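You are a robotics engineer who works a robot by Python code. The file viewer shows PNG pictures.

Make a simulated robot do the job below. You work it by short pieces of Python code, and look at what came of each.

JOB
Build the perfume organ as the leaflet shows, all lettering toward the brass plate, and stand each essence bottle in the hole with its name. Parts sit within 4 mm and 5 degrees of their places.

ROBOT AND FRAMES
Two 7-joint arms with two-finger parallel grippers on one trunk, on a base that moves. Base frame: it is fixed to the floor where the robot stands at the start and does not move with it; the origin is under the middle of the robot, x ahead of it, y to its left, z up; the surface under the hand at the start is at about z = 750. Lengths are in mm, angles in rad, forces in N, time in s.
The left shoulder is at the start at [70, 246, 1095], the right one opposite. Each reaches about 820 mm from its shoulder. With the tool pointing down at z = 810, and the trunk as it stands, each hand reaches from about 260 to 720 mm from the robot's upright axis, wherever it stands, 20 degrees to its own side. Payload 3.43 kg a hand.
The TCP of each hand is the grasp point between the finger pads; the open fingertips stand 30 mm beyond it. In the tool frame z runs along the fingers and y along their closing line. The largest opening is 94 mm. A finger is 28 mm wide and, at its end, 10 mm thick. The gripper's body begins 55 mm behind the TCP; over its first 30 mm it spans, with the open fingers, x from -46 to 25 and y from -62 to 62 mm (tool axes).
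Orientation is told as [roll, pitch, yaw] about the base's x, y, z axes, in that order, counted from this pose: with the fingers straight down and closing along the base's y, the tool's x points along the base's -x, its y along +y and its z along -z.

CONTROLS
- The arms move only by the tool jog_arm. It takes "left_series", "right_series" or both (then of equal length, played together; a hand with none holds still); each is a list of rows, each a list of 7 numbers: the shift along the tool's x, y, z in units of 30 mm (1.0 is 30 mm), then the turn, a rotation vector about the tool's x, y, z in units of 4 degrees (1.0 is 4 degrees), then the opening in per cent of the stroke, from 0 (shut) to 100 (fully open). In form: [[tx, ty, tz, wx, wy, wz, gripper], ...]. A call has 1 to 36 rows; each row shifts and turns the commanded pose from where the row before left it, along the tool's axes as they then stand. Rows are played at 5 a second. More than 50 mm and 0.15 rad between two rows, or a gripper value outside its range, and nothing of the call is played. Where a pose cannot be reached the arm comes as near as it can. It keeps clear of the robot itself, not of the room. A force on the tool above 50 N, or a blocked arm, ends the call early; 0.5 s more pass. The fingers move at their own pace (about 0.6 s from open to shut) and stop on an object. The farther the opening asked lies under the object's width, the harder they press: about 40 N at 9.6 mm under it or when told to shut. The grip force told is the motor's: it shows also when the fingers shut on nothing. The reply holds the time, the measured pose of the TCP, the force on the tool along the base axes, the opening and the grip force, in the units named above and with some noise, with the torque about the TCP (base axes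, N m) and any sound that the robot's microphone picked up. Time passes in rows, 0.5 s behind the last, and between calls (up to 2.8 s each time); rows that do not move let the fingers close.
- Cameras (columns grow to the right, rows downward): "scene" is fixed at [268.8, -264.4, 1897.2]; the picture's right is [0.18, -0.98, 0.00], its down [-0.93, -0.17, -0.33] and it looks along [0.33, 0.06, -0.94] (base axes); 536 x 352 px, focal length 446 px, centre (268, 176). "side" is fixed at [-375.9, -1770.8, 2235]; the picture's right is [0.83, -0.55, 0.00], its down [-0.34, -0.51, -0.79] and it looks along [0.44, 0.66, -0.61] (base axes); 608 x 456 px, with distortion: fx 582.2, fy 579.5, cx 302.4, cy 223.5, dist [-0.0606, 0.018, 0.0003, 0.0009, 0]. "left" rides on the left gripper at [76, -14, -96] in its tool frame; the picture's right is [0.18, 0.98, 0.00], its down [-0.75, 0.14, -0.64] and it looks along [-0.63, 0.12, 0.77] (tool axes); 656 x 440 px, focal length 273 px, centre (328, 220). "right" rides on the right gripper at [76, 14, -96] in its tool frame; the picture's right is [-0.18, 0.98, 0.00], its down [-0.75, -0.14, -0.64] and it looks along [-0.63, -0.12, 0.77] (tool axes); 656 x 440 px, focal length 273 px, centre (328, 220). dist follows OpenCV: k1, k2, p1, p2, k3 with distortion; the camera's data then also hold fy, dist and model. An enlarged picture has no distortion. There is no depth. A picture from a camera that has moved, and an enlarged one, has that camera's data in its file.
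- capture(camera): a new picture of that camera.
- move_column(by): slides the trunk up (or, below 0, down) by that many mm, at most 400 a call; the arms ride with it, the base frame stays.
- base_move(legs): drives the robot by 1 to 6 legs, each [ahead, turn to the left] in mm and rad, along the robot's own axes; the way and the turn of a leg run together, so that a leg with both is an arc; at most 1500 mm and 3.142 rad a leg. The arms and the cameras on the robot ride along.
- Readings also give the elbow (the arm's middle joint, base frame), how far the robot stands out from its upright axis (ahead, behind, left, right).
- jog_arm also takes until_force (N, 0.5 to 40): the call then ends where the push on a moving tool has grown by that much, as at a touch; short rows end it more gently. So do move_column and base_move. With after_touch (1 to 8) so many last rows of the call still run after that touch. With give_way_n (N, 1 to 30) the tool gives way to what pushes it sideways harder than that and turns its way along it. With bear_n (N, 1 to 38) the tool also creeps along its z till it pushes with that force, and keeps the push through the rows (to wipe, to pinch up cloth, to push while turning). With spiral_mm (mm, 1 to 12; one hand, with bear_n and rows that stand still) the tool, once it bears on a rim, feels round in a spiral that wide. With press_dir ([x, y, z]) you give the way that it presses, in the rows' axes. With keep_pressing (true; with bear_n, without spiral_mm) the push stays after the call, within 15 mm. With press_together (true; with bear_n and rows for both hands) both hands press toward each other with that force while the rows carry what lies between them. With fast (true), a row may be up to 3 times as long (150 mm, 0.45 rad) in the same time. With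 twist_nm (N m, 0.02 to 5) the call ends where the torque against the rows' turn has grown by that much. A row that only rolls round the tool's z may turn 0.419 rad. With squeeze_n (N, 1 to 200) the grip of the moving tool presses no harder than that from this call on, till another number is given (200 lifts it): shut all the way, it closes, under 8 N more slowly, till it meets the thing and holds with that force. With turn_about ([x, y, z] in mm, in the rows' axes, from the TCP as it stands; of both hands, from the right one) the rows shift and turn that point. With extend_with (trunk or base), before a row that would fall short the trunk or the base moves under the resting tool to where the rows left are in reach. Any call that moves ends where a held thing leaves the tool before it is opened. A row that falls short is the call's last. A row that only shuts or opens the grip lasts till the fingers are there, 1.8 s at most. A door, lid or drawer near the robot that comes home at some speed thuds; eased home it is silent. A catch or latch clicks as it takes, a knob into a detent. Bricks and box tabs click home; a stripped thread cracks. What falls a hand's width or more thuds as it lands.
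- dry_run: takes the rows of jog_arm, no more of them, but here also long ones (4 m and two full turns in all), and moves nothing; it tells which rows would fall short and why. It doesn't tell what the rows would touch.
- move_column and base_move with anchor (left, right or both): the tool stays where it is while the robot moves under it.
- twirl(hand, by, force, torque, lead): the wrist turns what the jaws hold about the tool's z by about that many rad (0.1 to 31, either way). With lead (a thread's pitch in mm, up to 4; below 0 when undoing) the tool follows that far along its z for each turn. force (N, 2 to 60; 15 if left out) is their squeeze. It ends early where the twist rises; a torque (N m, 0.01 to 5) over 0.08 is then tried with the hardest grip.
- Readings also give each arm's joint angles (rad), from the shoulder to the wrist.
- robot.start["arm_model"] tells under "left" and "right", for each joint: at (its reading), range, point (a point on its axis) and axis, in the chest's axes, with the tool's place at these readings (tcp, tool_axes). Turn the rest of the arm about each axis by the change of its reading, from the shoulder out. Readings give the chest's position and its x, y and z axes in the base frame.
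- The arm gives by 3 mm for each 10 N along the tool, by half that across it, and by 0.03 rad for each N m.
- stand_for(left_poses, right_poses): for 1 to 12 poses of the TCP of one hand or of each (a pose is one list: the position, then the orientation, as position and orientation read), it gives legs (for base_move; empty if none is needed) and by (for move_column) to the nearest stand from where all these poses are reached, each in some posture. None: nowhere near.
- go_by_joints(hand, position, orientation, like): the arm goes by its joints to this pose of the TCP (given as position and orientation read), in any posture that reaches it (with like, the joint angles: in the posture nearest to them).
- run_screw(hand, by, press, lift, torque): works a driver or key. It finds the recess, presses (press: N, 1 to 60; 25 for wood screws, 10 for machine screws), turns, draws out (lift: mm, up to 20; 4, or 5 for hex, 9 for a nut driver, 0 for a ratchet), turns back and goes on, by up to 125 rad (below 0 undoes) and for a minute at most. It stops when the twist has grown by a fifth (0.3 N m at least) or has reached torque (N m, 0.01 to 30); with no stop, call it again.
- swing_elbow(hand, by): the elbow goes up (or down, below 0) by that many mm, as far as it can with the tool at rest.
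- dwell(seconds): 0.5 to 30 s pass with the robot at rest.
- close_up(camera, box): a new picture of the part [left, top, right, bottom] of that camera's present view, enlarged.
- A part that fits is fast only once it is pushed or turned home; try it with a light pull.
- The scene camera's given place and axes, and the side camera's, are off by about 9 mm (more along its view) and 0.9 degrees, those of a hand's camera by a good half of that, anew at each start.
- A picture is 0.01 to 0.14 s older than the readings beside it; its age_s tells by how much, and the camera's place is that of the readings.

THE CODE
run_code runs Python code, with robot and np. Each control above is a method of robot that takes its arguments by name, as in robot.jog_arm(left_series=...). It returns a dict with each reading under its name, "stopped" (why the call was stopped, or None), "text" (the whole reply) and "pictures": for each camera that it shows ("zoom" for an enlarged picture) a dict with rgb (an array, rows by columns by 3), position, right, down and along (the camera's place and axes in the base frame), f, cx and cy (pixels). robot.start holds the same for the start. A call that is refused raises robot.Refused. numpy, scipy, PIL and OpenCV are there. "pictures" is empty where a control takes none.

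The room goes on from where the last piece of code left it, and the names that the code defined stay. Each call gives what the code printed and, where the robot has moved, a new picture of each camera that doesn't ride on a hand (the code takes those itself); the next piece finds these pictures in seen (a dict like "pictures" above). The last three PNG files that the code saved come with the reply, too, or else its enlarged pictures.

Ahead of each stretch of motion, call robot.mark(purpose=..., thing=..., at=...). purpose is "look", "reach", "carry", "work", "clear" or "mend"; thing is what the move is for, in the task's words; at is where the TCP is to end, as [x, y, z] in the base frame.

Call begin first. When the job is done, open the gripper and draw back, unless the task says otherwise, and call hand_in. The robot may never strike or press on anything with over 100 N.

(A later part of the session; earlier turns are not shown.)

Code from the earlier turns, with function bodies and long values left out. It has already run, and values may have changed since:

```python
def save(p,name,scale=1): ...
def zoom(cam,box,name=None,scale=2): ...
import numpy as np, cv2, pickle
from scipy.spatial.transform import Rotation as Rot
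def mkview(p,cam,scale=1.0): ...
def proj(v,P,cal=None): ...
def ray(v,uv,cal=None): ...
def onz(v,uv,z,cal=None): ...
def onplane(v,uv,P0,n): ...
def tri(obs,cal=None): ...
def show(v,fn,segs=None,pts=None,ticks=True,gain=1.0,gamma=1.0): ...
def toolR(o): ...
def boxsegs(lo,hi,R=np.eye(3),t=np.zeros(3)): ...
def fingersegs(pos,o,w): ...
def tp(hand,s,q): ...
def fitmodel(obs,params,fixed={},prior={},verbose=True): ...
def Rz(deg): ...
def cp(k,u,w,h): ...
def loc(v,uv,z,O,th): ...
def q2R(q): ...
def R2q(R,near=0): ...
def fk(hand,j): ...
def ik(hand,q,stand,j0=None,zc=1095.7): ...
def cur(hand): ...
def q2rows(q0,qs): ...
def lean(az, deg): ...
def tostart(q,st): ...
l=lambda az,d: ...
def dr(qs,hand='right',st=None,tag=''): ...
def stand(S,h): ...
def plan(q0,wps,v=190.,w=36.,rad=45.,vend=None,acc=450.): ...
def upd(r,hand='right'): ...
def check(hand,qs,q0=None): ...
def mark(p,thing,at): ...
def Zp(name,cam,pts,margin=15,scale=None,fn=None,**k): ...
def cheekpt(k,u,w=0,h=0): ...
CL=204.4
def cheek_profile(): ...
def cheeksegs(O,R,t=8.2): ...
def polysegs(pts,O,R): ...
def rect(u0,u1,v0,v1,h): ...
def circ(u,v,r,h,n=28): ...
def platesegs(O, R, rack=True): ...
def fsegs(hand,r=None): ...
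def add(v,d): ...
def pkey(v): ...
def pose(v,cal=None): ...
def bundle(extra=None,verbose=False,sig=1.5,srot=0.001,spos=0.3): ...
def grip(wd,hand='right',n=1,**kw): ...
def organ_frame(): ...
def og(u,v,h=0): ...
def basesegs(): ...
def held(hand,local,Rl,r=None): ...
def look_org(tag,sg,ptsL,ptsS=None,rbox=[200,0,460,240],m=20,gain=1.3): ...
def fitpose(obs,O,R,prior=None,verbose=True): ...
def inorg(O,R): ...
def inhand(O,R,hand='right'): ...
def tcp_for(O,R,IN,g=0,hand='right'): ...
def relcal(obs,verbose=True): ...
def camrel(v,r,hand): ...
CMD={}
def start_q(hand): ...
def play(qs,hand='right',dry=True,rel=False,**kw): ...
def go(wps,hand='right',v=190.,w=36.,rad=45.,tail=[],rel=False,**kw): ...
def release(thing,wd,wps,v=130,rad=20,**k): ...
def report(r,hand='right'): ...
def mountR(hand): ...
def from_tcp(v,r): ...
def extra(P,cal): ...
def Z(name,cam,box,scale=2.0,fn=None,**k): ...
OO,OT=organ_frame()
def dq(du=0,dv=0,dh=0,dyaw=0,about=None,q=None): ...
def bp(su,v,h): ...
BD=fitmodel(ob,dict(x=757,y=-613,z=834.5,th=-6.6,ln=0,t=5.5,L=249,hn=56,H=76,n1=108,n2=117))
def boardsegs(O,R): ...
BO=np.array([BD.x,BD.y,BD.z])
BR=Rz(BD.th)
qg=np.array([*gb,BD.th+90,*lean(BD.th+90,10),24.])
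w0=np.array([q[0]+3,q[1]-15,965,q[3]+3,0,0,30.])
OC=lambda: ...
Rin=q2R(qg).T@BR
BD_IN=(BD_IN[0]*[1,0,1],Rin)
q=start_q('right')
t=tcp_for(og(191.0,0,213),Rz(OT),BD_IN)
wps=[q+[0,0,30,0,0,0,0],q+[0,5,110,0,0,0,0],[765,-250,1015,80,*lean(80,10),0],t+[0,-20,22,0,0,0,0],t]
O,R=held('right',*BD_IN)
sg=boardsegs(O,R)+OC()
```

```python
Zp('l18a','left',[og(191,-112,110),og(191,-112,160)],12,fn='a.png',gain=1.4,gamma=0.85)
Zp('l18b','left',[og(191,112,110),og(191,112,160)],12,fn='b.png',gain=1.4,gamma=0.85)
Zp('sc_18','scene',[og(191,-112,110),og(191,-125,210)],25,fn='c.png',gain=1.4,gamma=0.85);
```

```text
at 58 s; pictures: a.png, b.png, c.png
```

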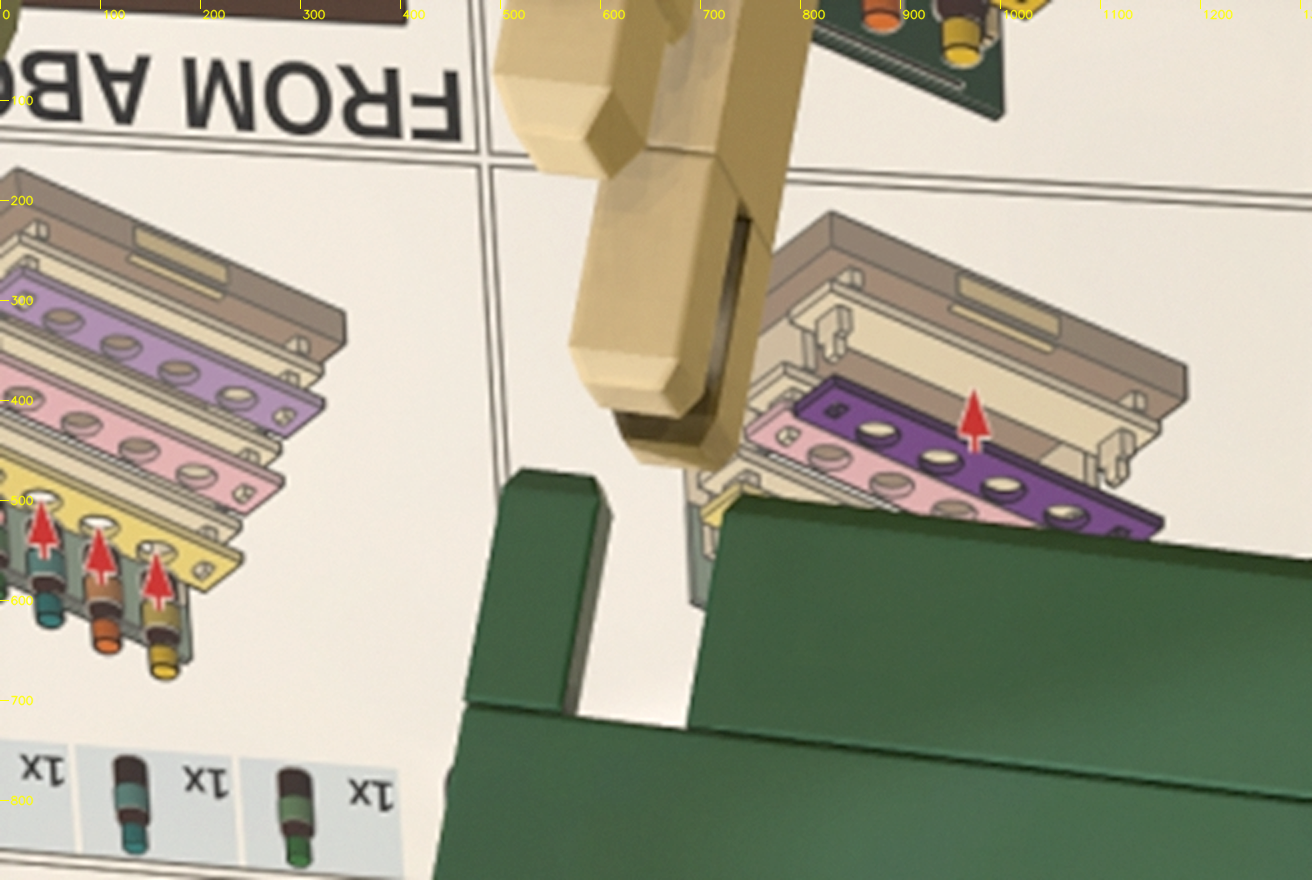

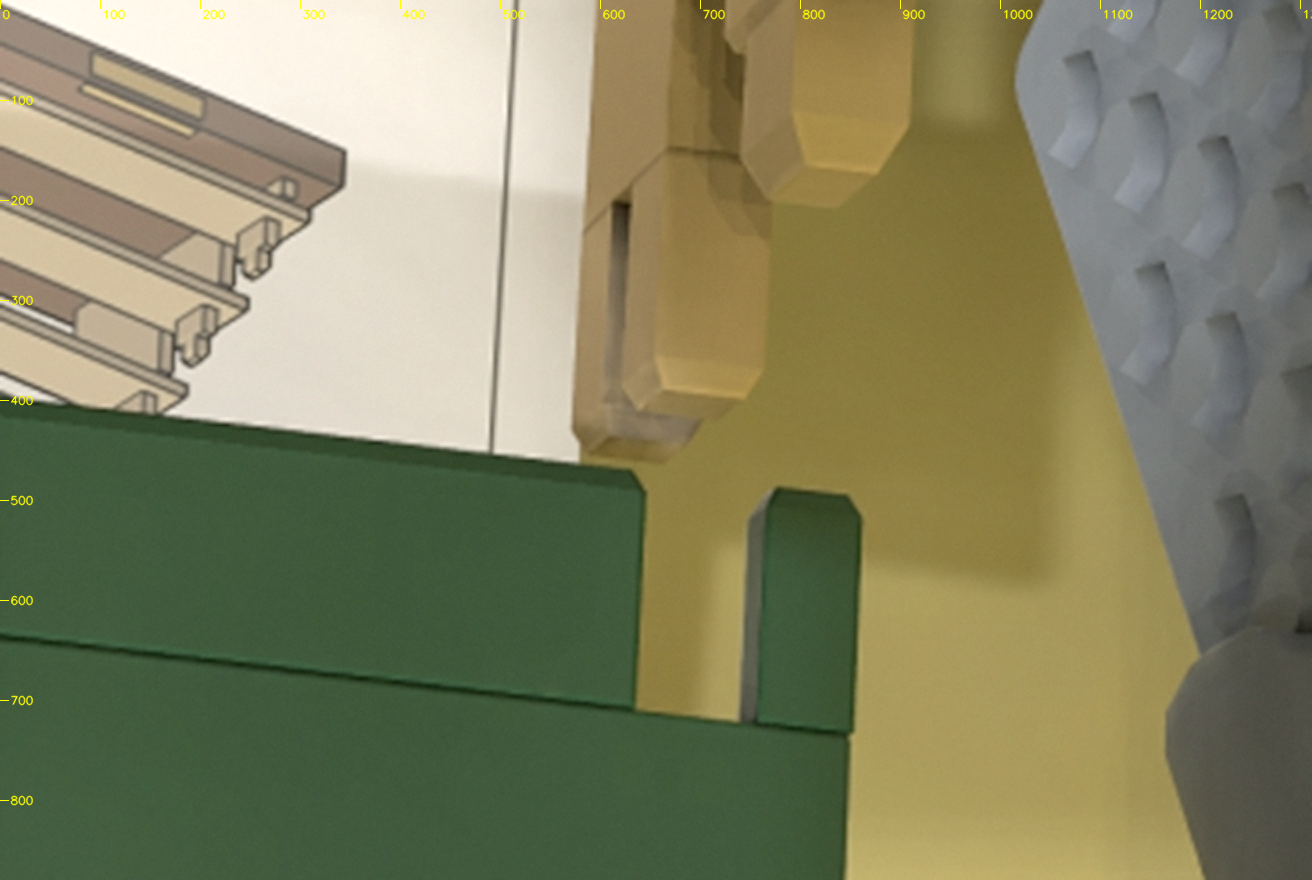

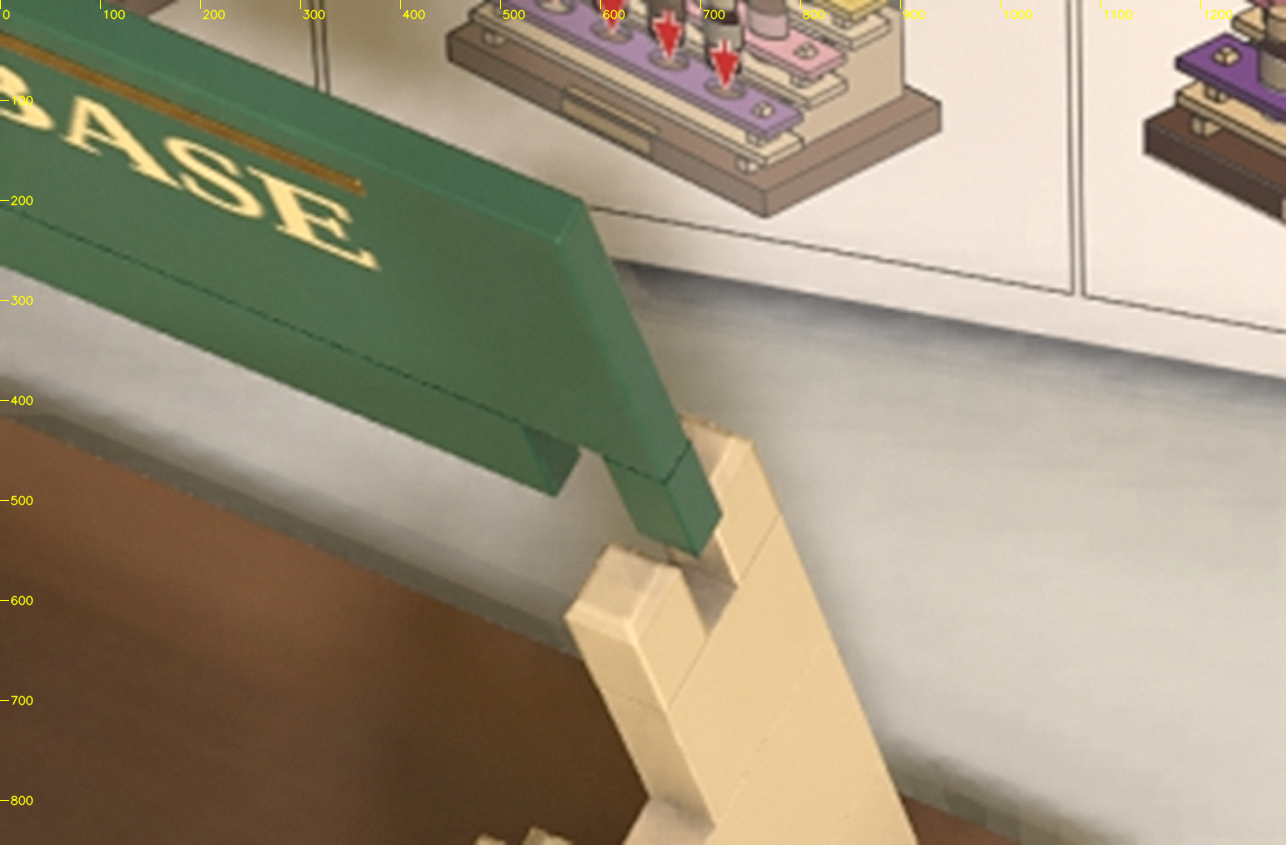

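```python
HS=112.3
relcal([('l18a',(716,153),og(175.5,-107.9,HS)),('l18a',(774,250),og(CL,-107.9,HS)),('l18a',(570,346),og(175.5,-116.7,129.9)),('l18a',(680,357),og(175.5,-107.9,129.9)),('l18b',(668,147),og(175.5,107.9,HS)),('l18b',(584,232),og(CL,107.9,HS)),('l18b',(657,354),og(175.5,107.9,129.9)),('l18b',(765,366),og(175.5,116.7,129.9))])
for uv,Pw in [((669,711),og(175.5,-116.7,HS)),((707,640),og(187.8,-116.7,HS)),((738,588),og(194.3,-116.7,HS)),((780,513),og(CL,-116.7,HS))]: print(inorg(onz('sc_18',uv,Pw[2]),np.eye(3))[0])
tb=2.7;hn=BD.hn
ob=[('l18a',(562,712),(-tb,-117.4,-hn)),('l18a',(688,729),(-tb,-107.3,-hn)),('l18a',(466,704),(-tb,-125,-hn)),('l18b',(634,709),(-tb,107.3,-hn)),('l18b',(756,724),(-tb,117.4,-hn)),('l18b',(853,733),(-tb,125,-hn)),
('sc_18',(583,198),(tb,-125,0)),('sc_18',(560,241),(-tb,-125,0)),('sc_18',(665,485),(-tb,-125,-hn)),('sc_18',(690,441),(tb,-125,-hn)),('sc_18',(603,457),(-tb,-117.4,-hn)),('sc_18',(523,423),(-tb,-107.3,-hn)),
('sd_17',(475,17),(-tb,125,0)),('sd_17',(496,13),(tb,125,0)),('sd_17',(810,530),(-tb,-125,0)),('sd_17',(833,526),(tb,-125,0)),('sd_17',(816,748),(-tb,-125,-hn)),('sd_17',(839,744),(tb,-125,-hn))]
O,R=fitpose(ob,*held('right',*BD_IN));print(inorg(O,R))
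for v in(112.3,-112.3): print(inorg(O+R@[0,v,-hn],R)[0])
```

```text
relcal [ 0.12 -0.    0.25] [ 0.5  0.4 -0.4] [0.2 0.4 0.1 0.1 0.1 0.2 0.1 0.1]
[ 177.64 -117.18  112.3 ]
[ 187.28 -116.94  112.3 ]
[ 194.52 -117.09  112.3 ]
[ 204.89 -117.03  112.3 ]
res [0.2 0.2 0.1 0.  0.1 0.4 0.4 0.4 0.3 0.4 0.1 0.3 0.2 0.1 0.4 0.6 0.4 0.5]
(array([188.89,   3.01, 212.36]), array([-0.2 ,  0.11,  0.08]))
[188.63 115.12 157.08]
[ 188.94 -109.48  157.85]
at 58 s; pictures: none, as the robot has not moved
```

```python
BD_IN=inhand(O,R)
qa=dq(2.2,-2.9,-6);qb=dq(2.2,-2.9,-47.5)
r=play(plan(start_q('right'),[qa,qb],v=25,rad=3),until_force=10)
O,R=held('right',*BD_IN);print(inorg(O,R))
Zp('l19','left',[og(191,125,100),og(191,-125,100),og(191,0,170)],12,fn='a.png',gain=1.3)
Zp('sd_19','side',[og(191,112,90),og(191,-112,90),og(191,112,170),og(150,-112,90)],12,fn='b.png',gain=1.3);
```

```text
t=60.5 q=[756.7, 184.1, 964.1, 75.93, -8.86, 2.11, 5.3] F=[-0.2, -1.8, 2.5] mean=None T=[0.16, -0.06, 0.0] gf=40.1 j=[2.16, -0.22, -0.34, 0.98, 0.8, -1.63, -0.3] el=[485.2, 44.8, 1230.9] stop=stopped in row 10 (right hand): the force on the tool changed by as much as was asked; the commanded pose now lies on the row's line, as far along as 
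   err [ 0.    0.    0.   -0.23  0.85 -0.29]
(array([192.56,  -0.99, 181.34]), array([ 0.89, -0.01, -0.01]))
at 61 s; pictures: scene, side, a.png, b.png
```

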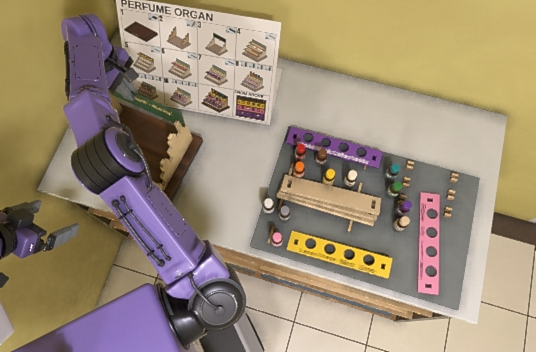

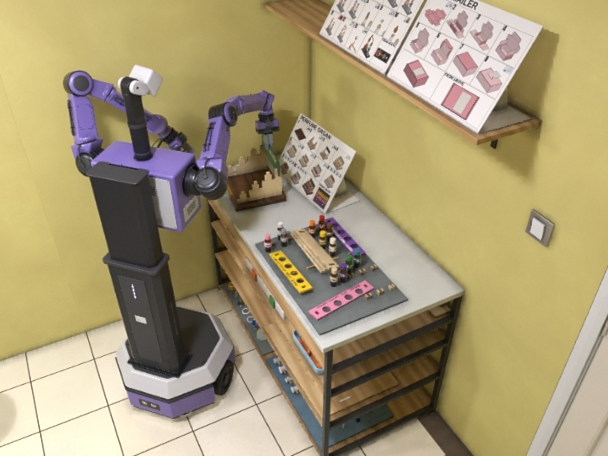

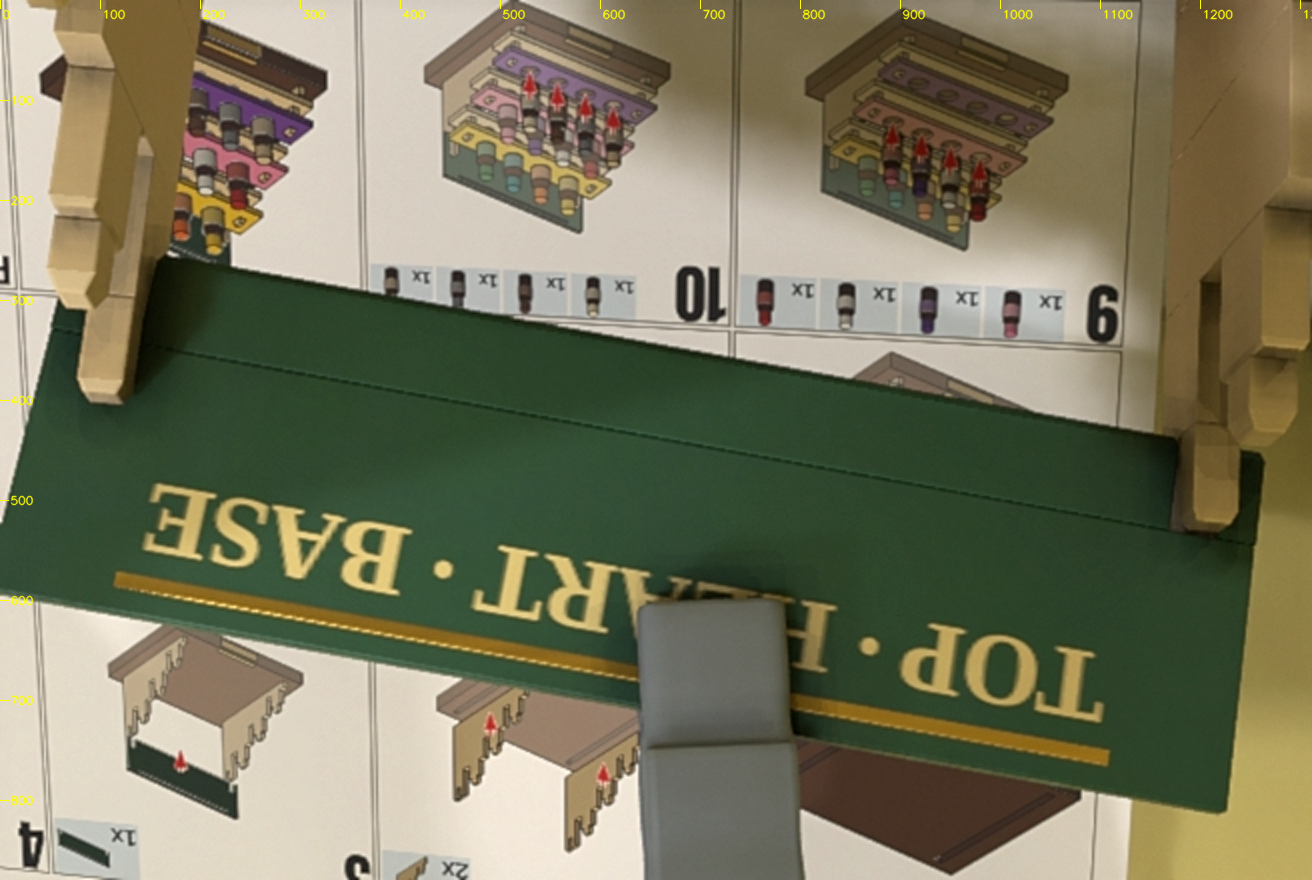

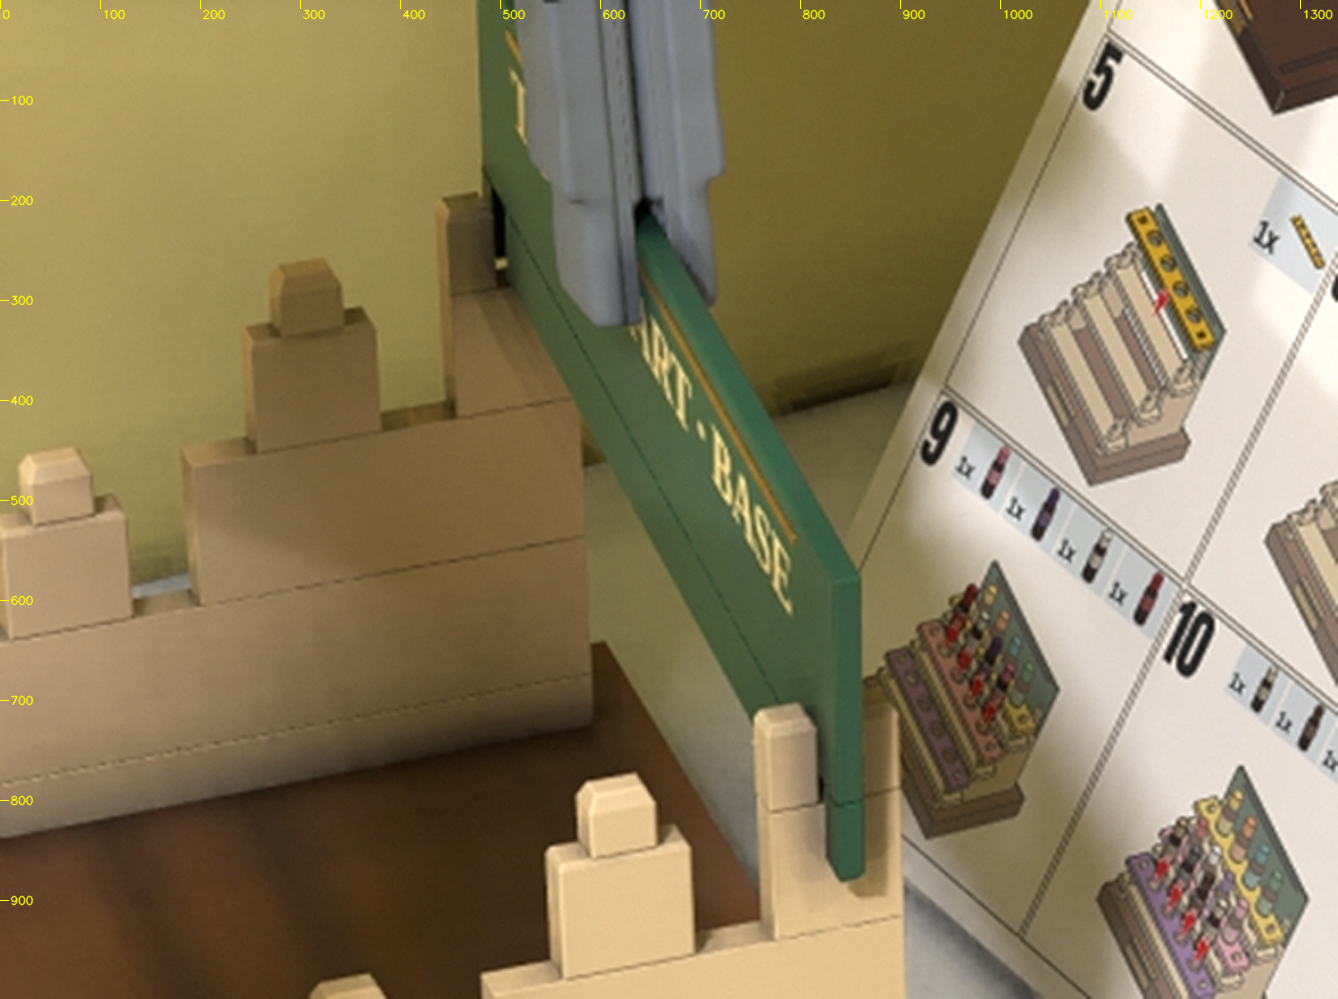

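```python
Zp('l20b','left',[og(191,112,100),og(191,112,150)],12,fn='a.png',gain=1.6,gamma=0.8)
Zp('sd_20','side',[og(191,112,120)],32,fn='b.png',gain=1.6,gamma=0.8)
Zp('l20a','left',[og(191,-112,90),og(191,-112,140)],12,fn='c.png',gain=1.6,gamma=0.8);
```

```text
at 61 s; pictures: a.png, b.png, c.png
```

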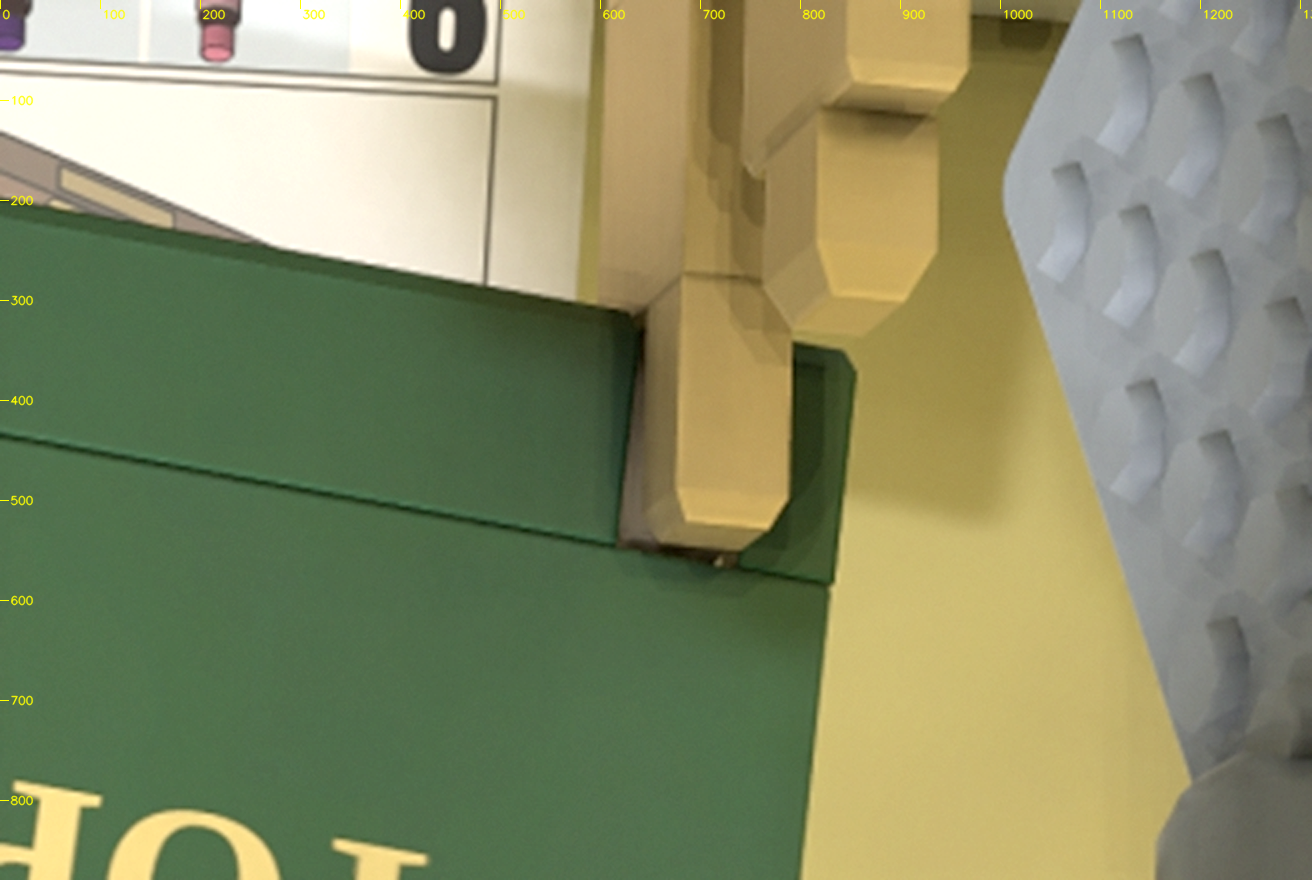

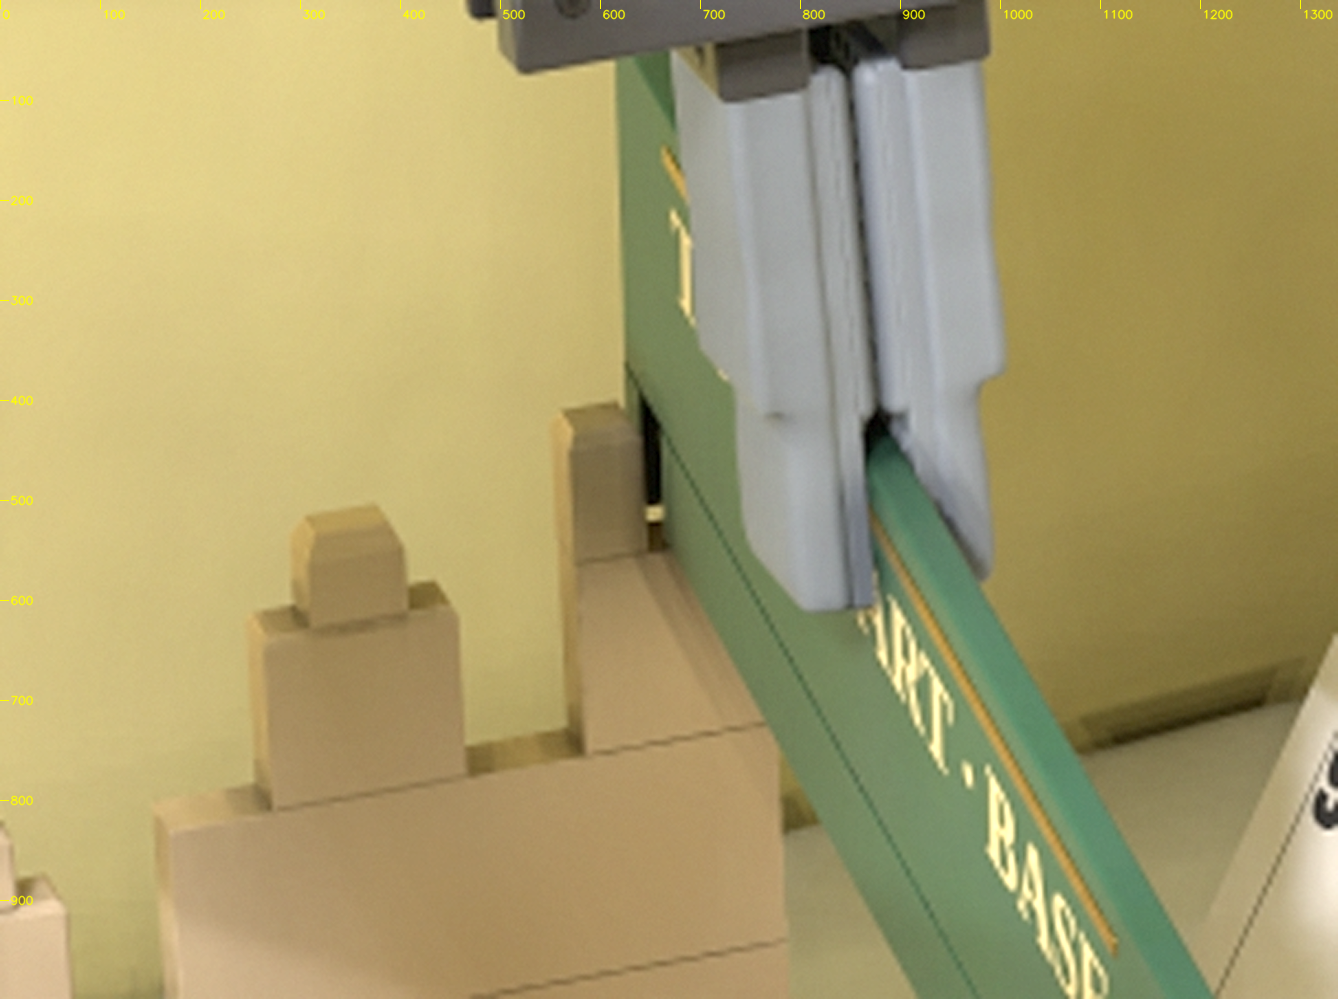

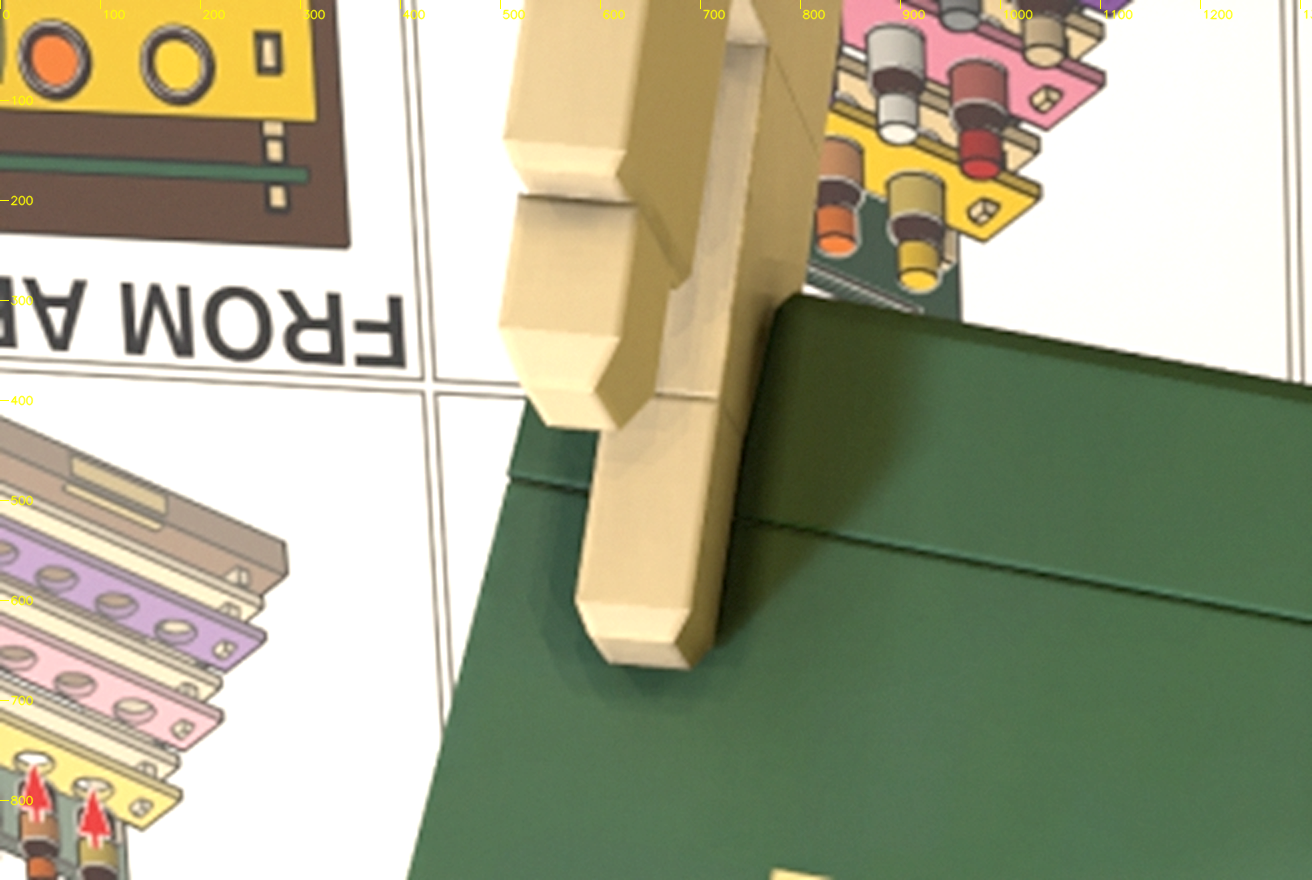

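```python
relcal([('l20a',(713,399),og(175.5,-107.9,HS)),('l20a',(576,598),og(175.5,-116.7,129.9)),('l20a',(690,608),og(175.5,-107.9,129.9)),('l20b',(684,272),og(175.5,107.9,HS)),('l20b',(677,486),og(175.5,107.9,129.9)),('l20b',(789,498),og(175.5,116.7,129.9))])
ob=[('l20a',(508,478),(-tb,-125,-hn)),('l20b',(617,545),(-tb,107.3,-hn)),('l20b',(739,567),(-tb,117.4,-hn)),('l20b',(832,585),(-tb,125,-hn)),('l19',(1226,812),(-tb,125,0)),
('sd_19',(834,582),(-tb,-125,0)),('sd_19',(861,575),(tb,-125,0)),('sd_19',(835,806),(-tb,-125,-hn)),('sd_19',(862,801),(tb,-125,-hn)),('sd_20',(625,362),(-tb,125,-hn)),('sd_20',(661,428),(-tb,107.3,-hn))]
O,R=fitpose(ob,*held('right',*BD_IN));print(inorg(O,R))
for v in(112.3,-112.3): print(inorg(O+R@[0,v,-hn],R)[0])
BD_IN=inhand(O,R)
```

```text
relcal [ 0.22  0.04 -0.1 ] [-2.6  0.1  0. ] [0.7 0.2 0.5 0.3 0.1 0.2]
res [2.9 0.4 0.3 0.2 0.5 0.3 0.3 0.2 0.4 2.2 2.1]
(array([191.43,  -3.47, 181.65]), array([ 2.97,  0.37, -0.35]))
[191.79 111.53 132.65]
[ 190.37 -112.76  121.01]
at 61 s; pictures: none, as the robot has not moved
```

```python
def moved(q,rv,about,sh):
    """turn the pose q by rv (deg, organ axes) about a point and shift it (organ axes)"""
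    M=Rz(OT)@Rot.from_rotvec(np.radians(rv)).as_matrix()@Rz(-OT)
    p=about+M@(q[:3]-about)+Rz(OT)@np.array(sh,float)
    return np.array([*p,*R2q(M@q2R(q),q[3]),q[6]])
q=start_q('right');piv=O+R@[0,-112.3,-hn]
qa=moved(q,[0.3,-0.3,0.5],piv,[0.2,0.3,0.3]);qb=moved(q,[-2.5,-0.3,0.45],piv,[0.4,0.3,0]);qc=moved(q,[-2.5,-0.3,0.45],piv,[0.4,0.3,-11])
mark('mend','back board',qc)
r=play([qa,qa]+plan(qa,[qb,qc],v=12,w=4,rad=2),until_force=10)
O,R=held('right',*BD_IN);print(inorg(O,R))
Zp('l21','left',[og(191,125,100),og(191,-125,100),og(191,0,170)],12,fn='a.png',gain=1.3)
Zp('sd_21','side',[og(191,112,90),og(191,-112,90),og(191,112,170),og(150,-112,90)],12,fn='b.png',gain=1.3);
```

```text
t=62.5 q=[756.0, 185.8, 964.9, 76.28, -11.03, 1.94, 5.3] F=[-1.5, -1.2, 1.6] mean=None T=[-0.07, 0.09, -0.04] gf=39.4 j=[2.14, -0.23, -0.34, 0.94, 0.78, -1.67, -0.27] el=[484.6, 47.2, 1227.6] stop=stopped in row 7 (right hand): the force on the tool changed by as much as was asked; the commanded pose now lies on the row's line, as far along as t
   err [ 0.    0.    0.   -0.3   1.2  -0.68]
(array([190.58,  -2.22, 183.34]), array([ 0.91, -0.24,  0.05]))
at 63 s; pictures: scene, side, a.png, b.png
```

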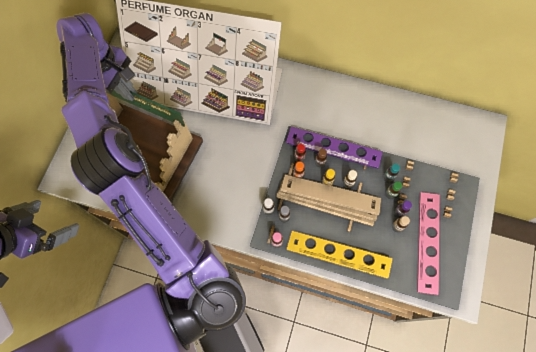

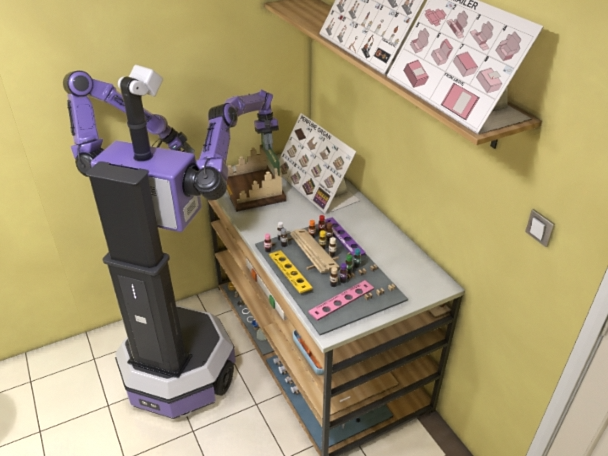

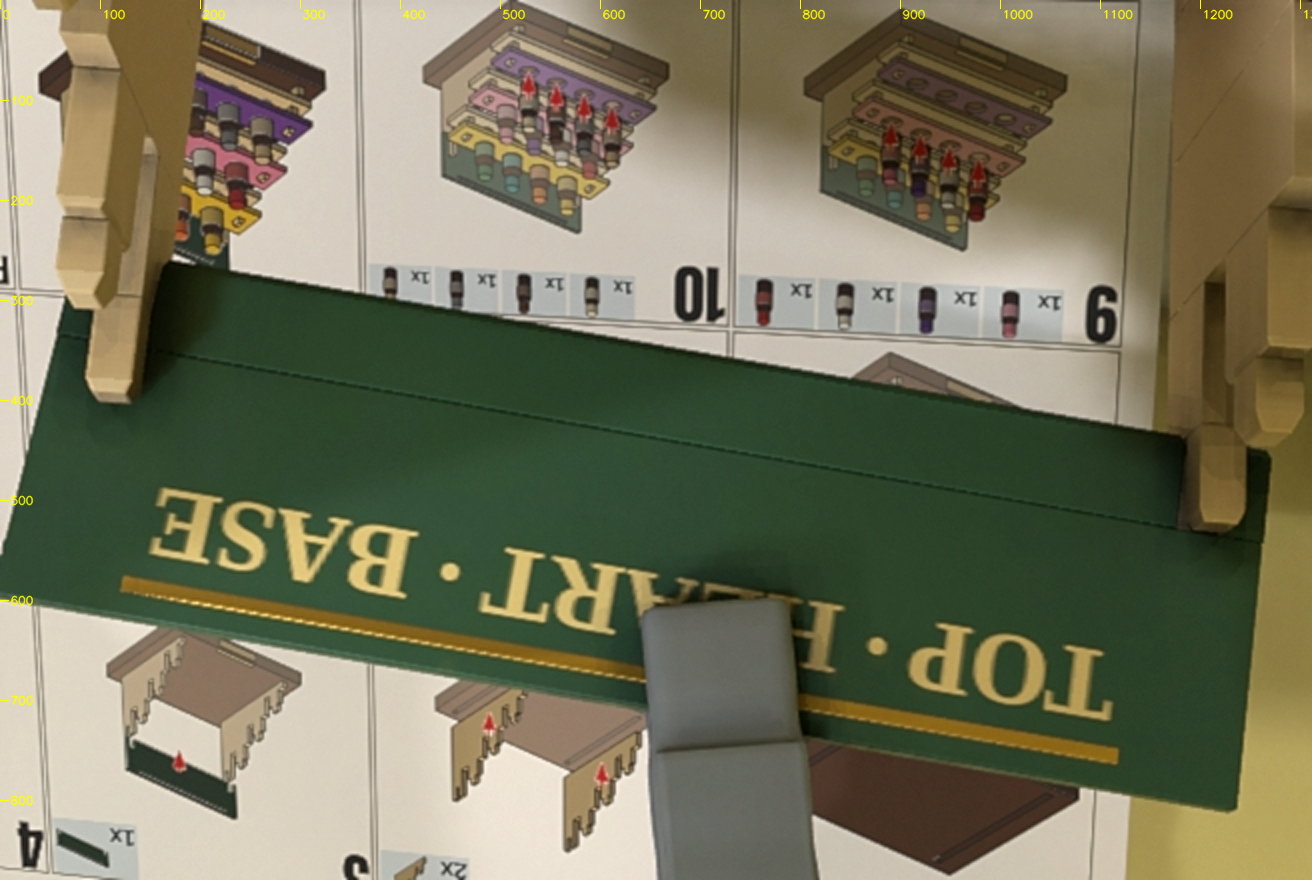

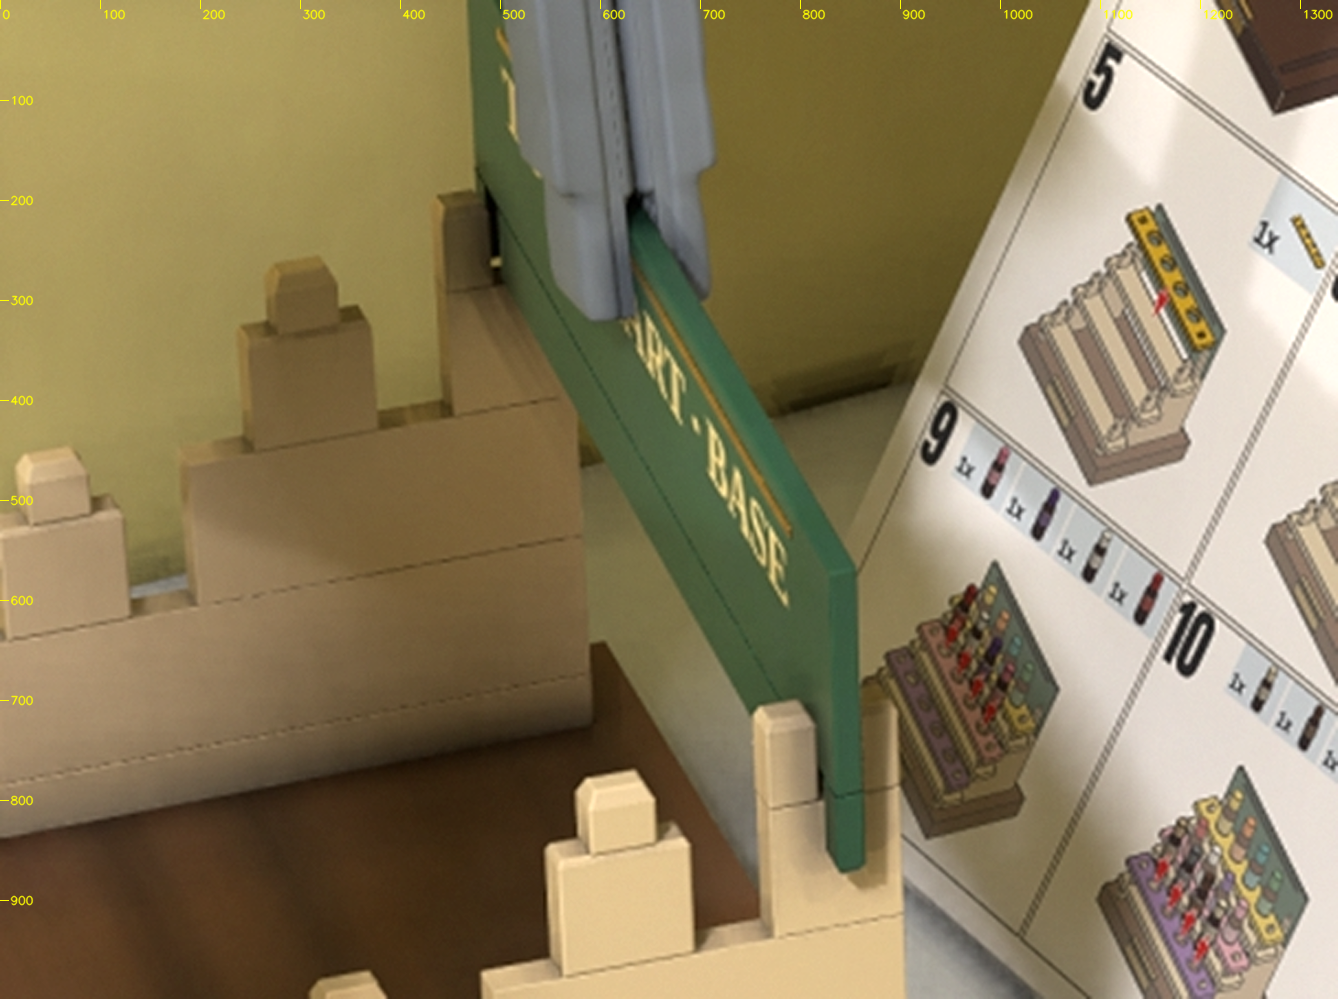

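```python
CMD['right'][:6]=cur('right')[:6]
q=start_q('right');piv=og(191,-112.3,122)
qa=moved(q,[0,0,0],piv,[0,-0.5,3]);qb=moved(q,[0,0,0.35],piv,[0,-1.0,3.5])
r=play([qa,qb])
Zp('l22b','left',[og(191,112,100),og(191,112,150)],12,fn='a.png',gain=1.6,gamma=0.8)
Zp('l22a','left',[og(191,-112,90),og(191,-112,140)],12)
Zp('l22','left',[og(191,125,100),og(191,-125,100),og(191,0,170)],12,fn='b.png',gain=1.3)
Zp('sd_22','side',[og(191,112,90),og(191,-112,90),og(191,112,170),og(150,-112,90)],12,fn='c.png',gain=1.3);
```

```text
t=63.3 q=[755.0, 185.5, 966.8, 76.39, -10.98, 1.9, 5.3] F=[-0.8, 0.0, -1.5] mean=None T=[-0.24, 0.06, -0.09] gf=40.1 j=[2.15, -0.23, -0.34, 0.96, 0.78, -1.66, -0.28] el=[484.1, 50.7, 1230.5] stop=
   err [ 0.04  0.48 -1.6  -0.24  0.06  0.03]
at 63 s; pictures: scene, side, a.png, b.png, c.png
```

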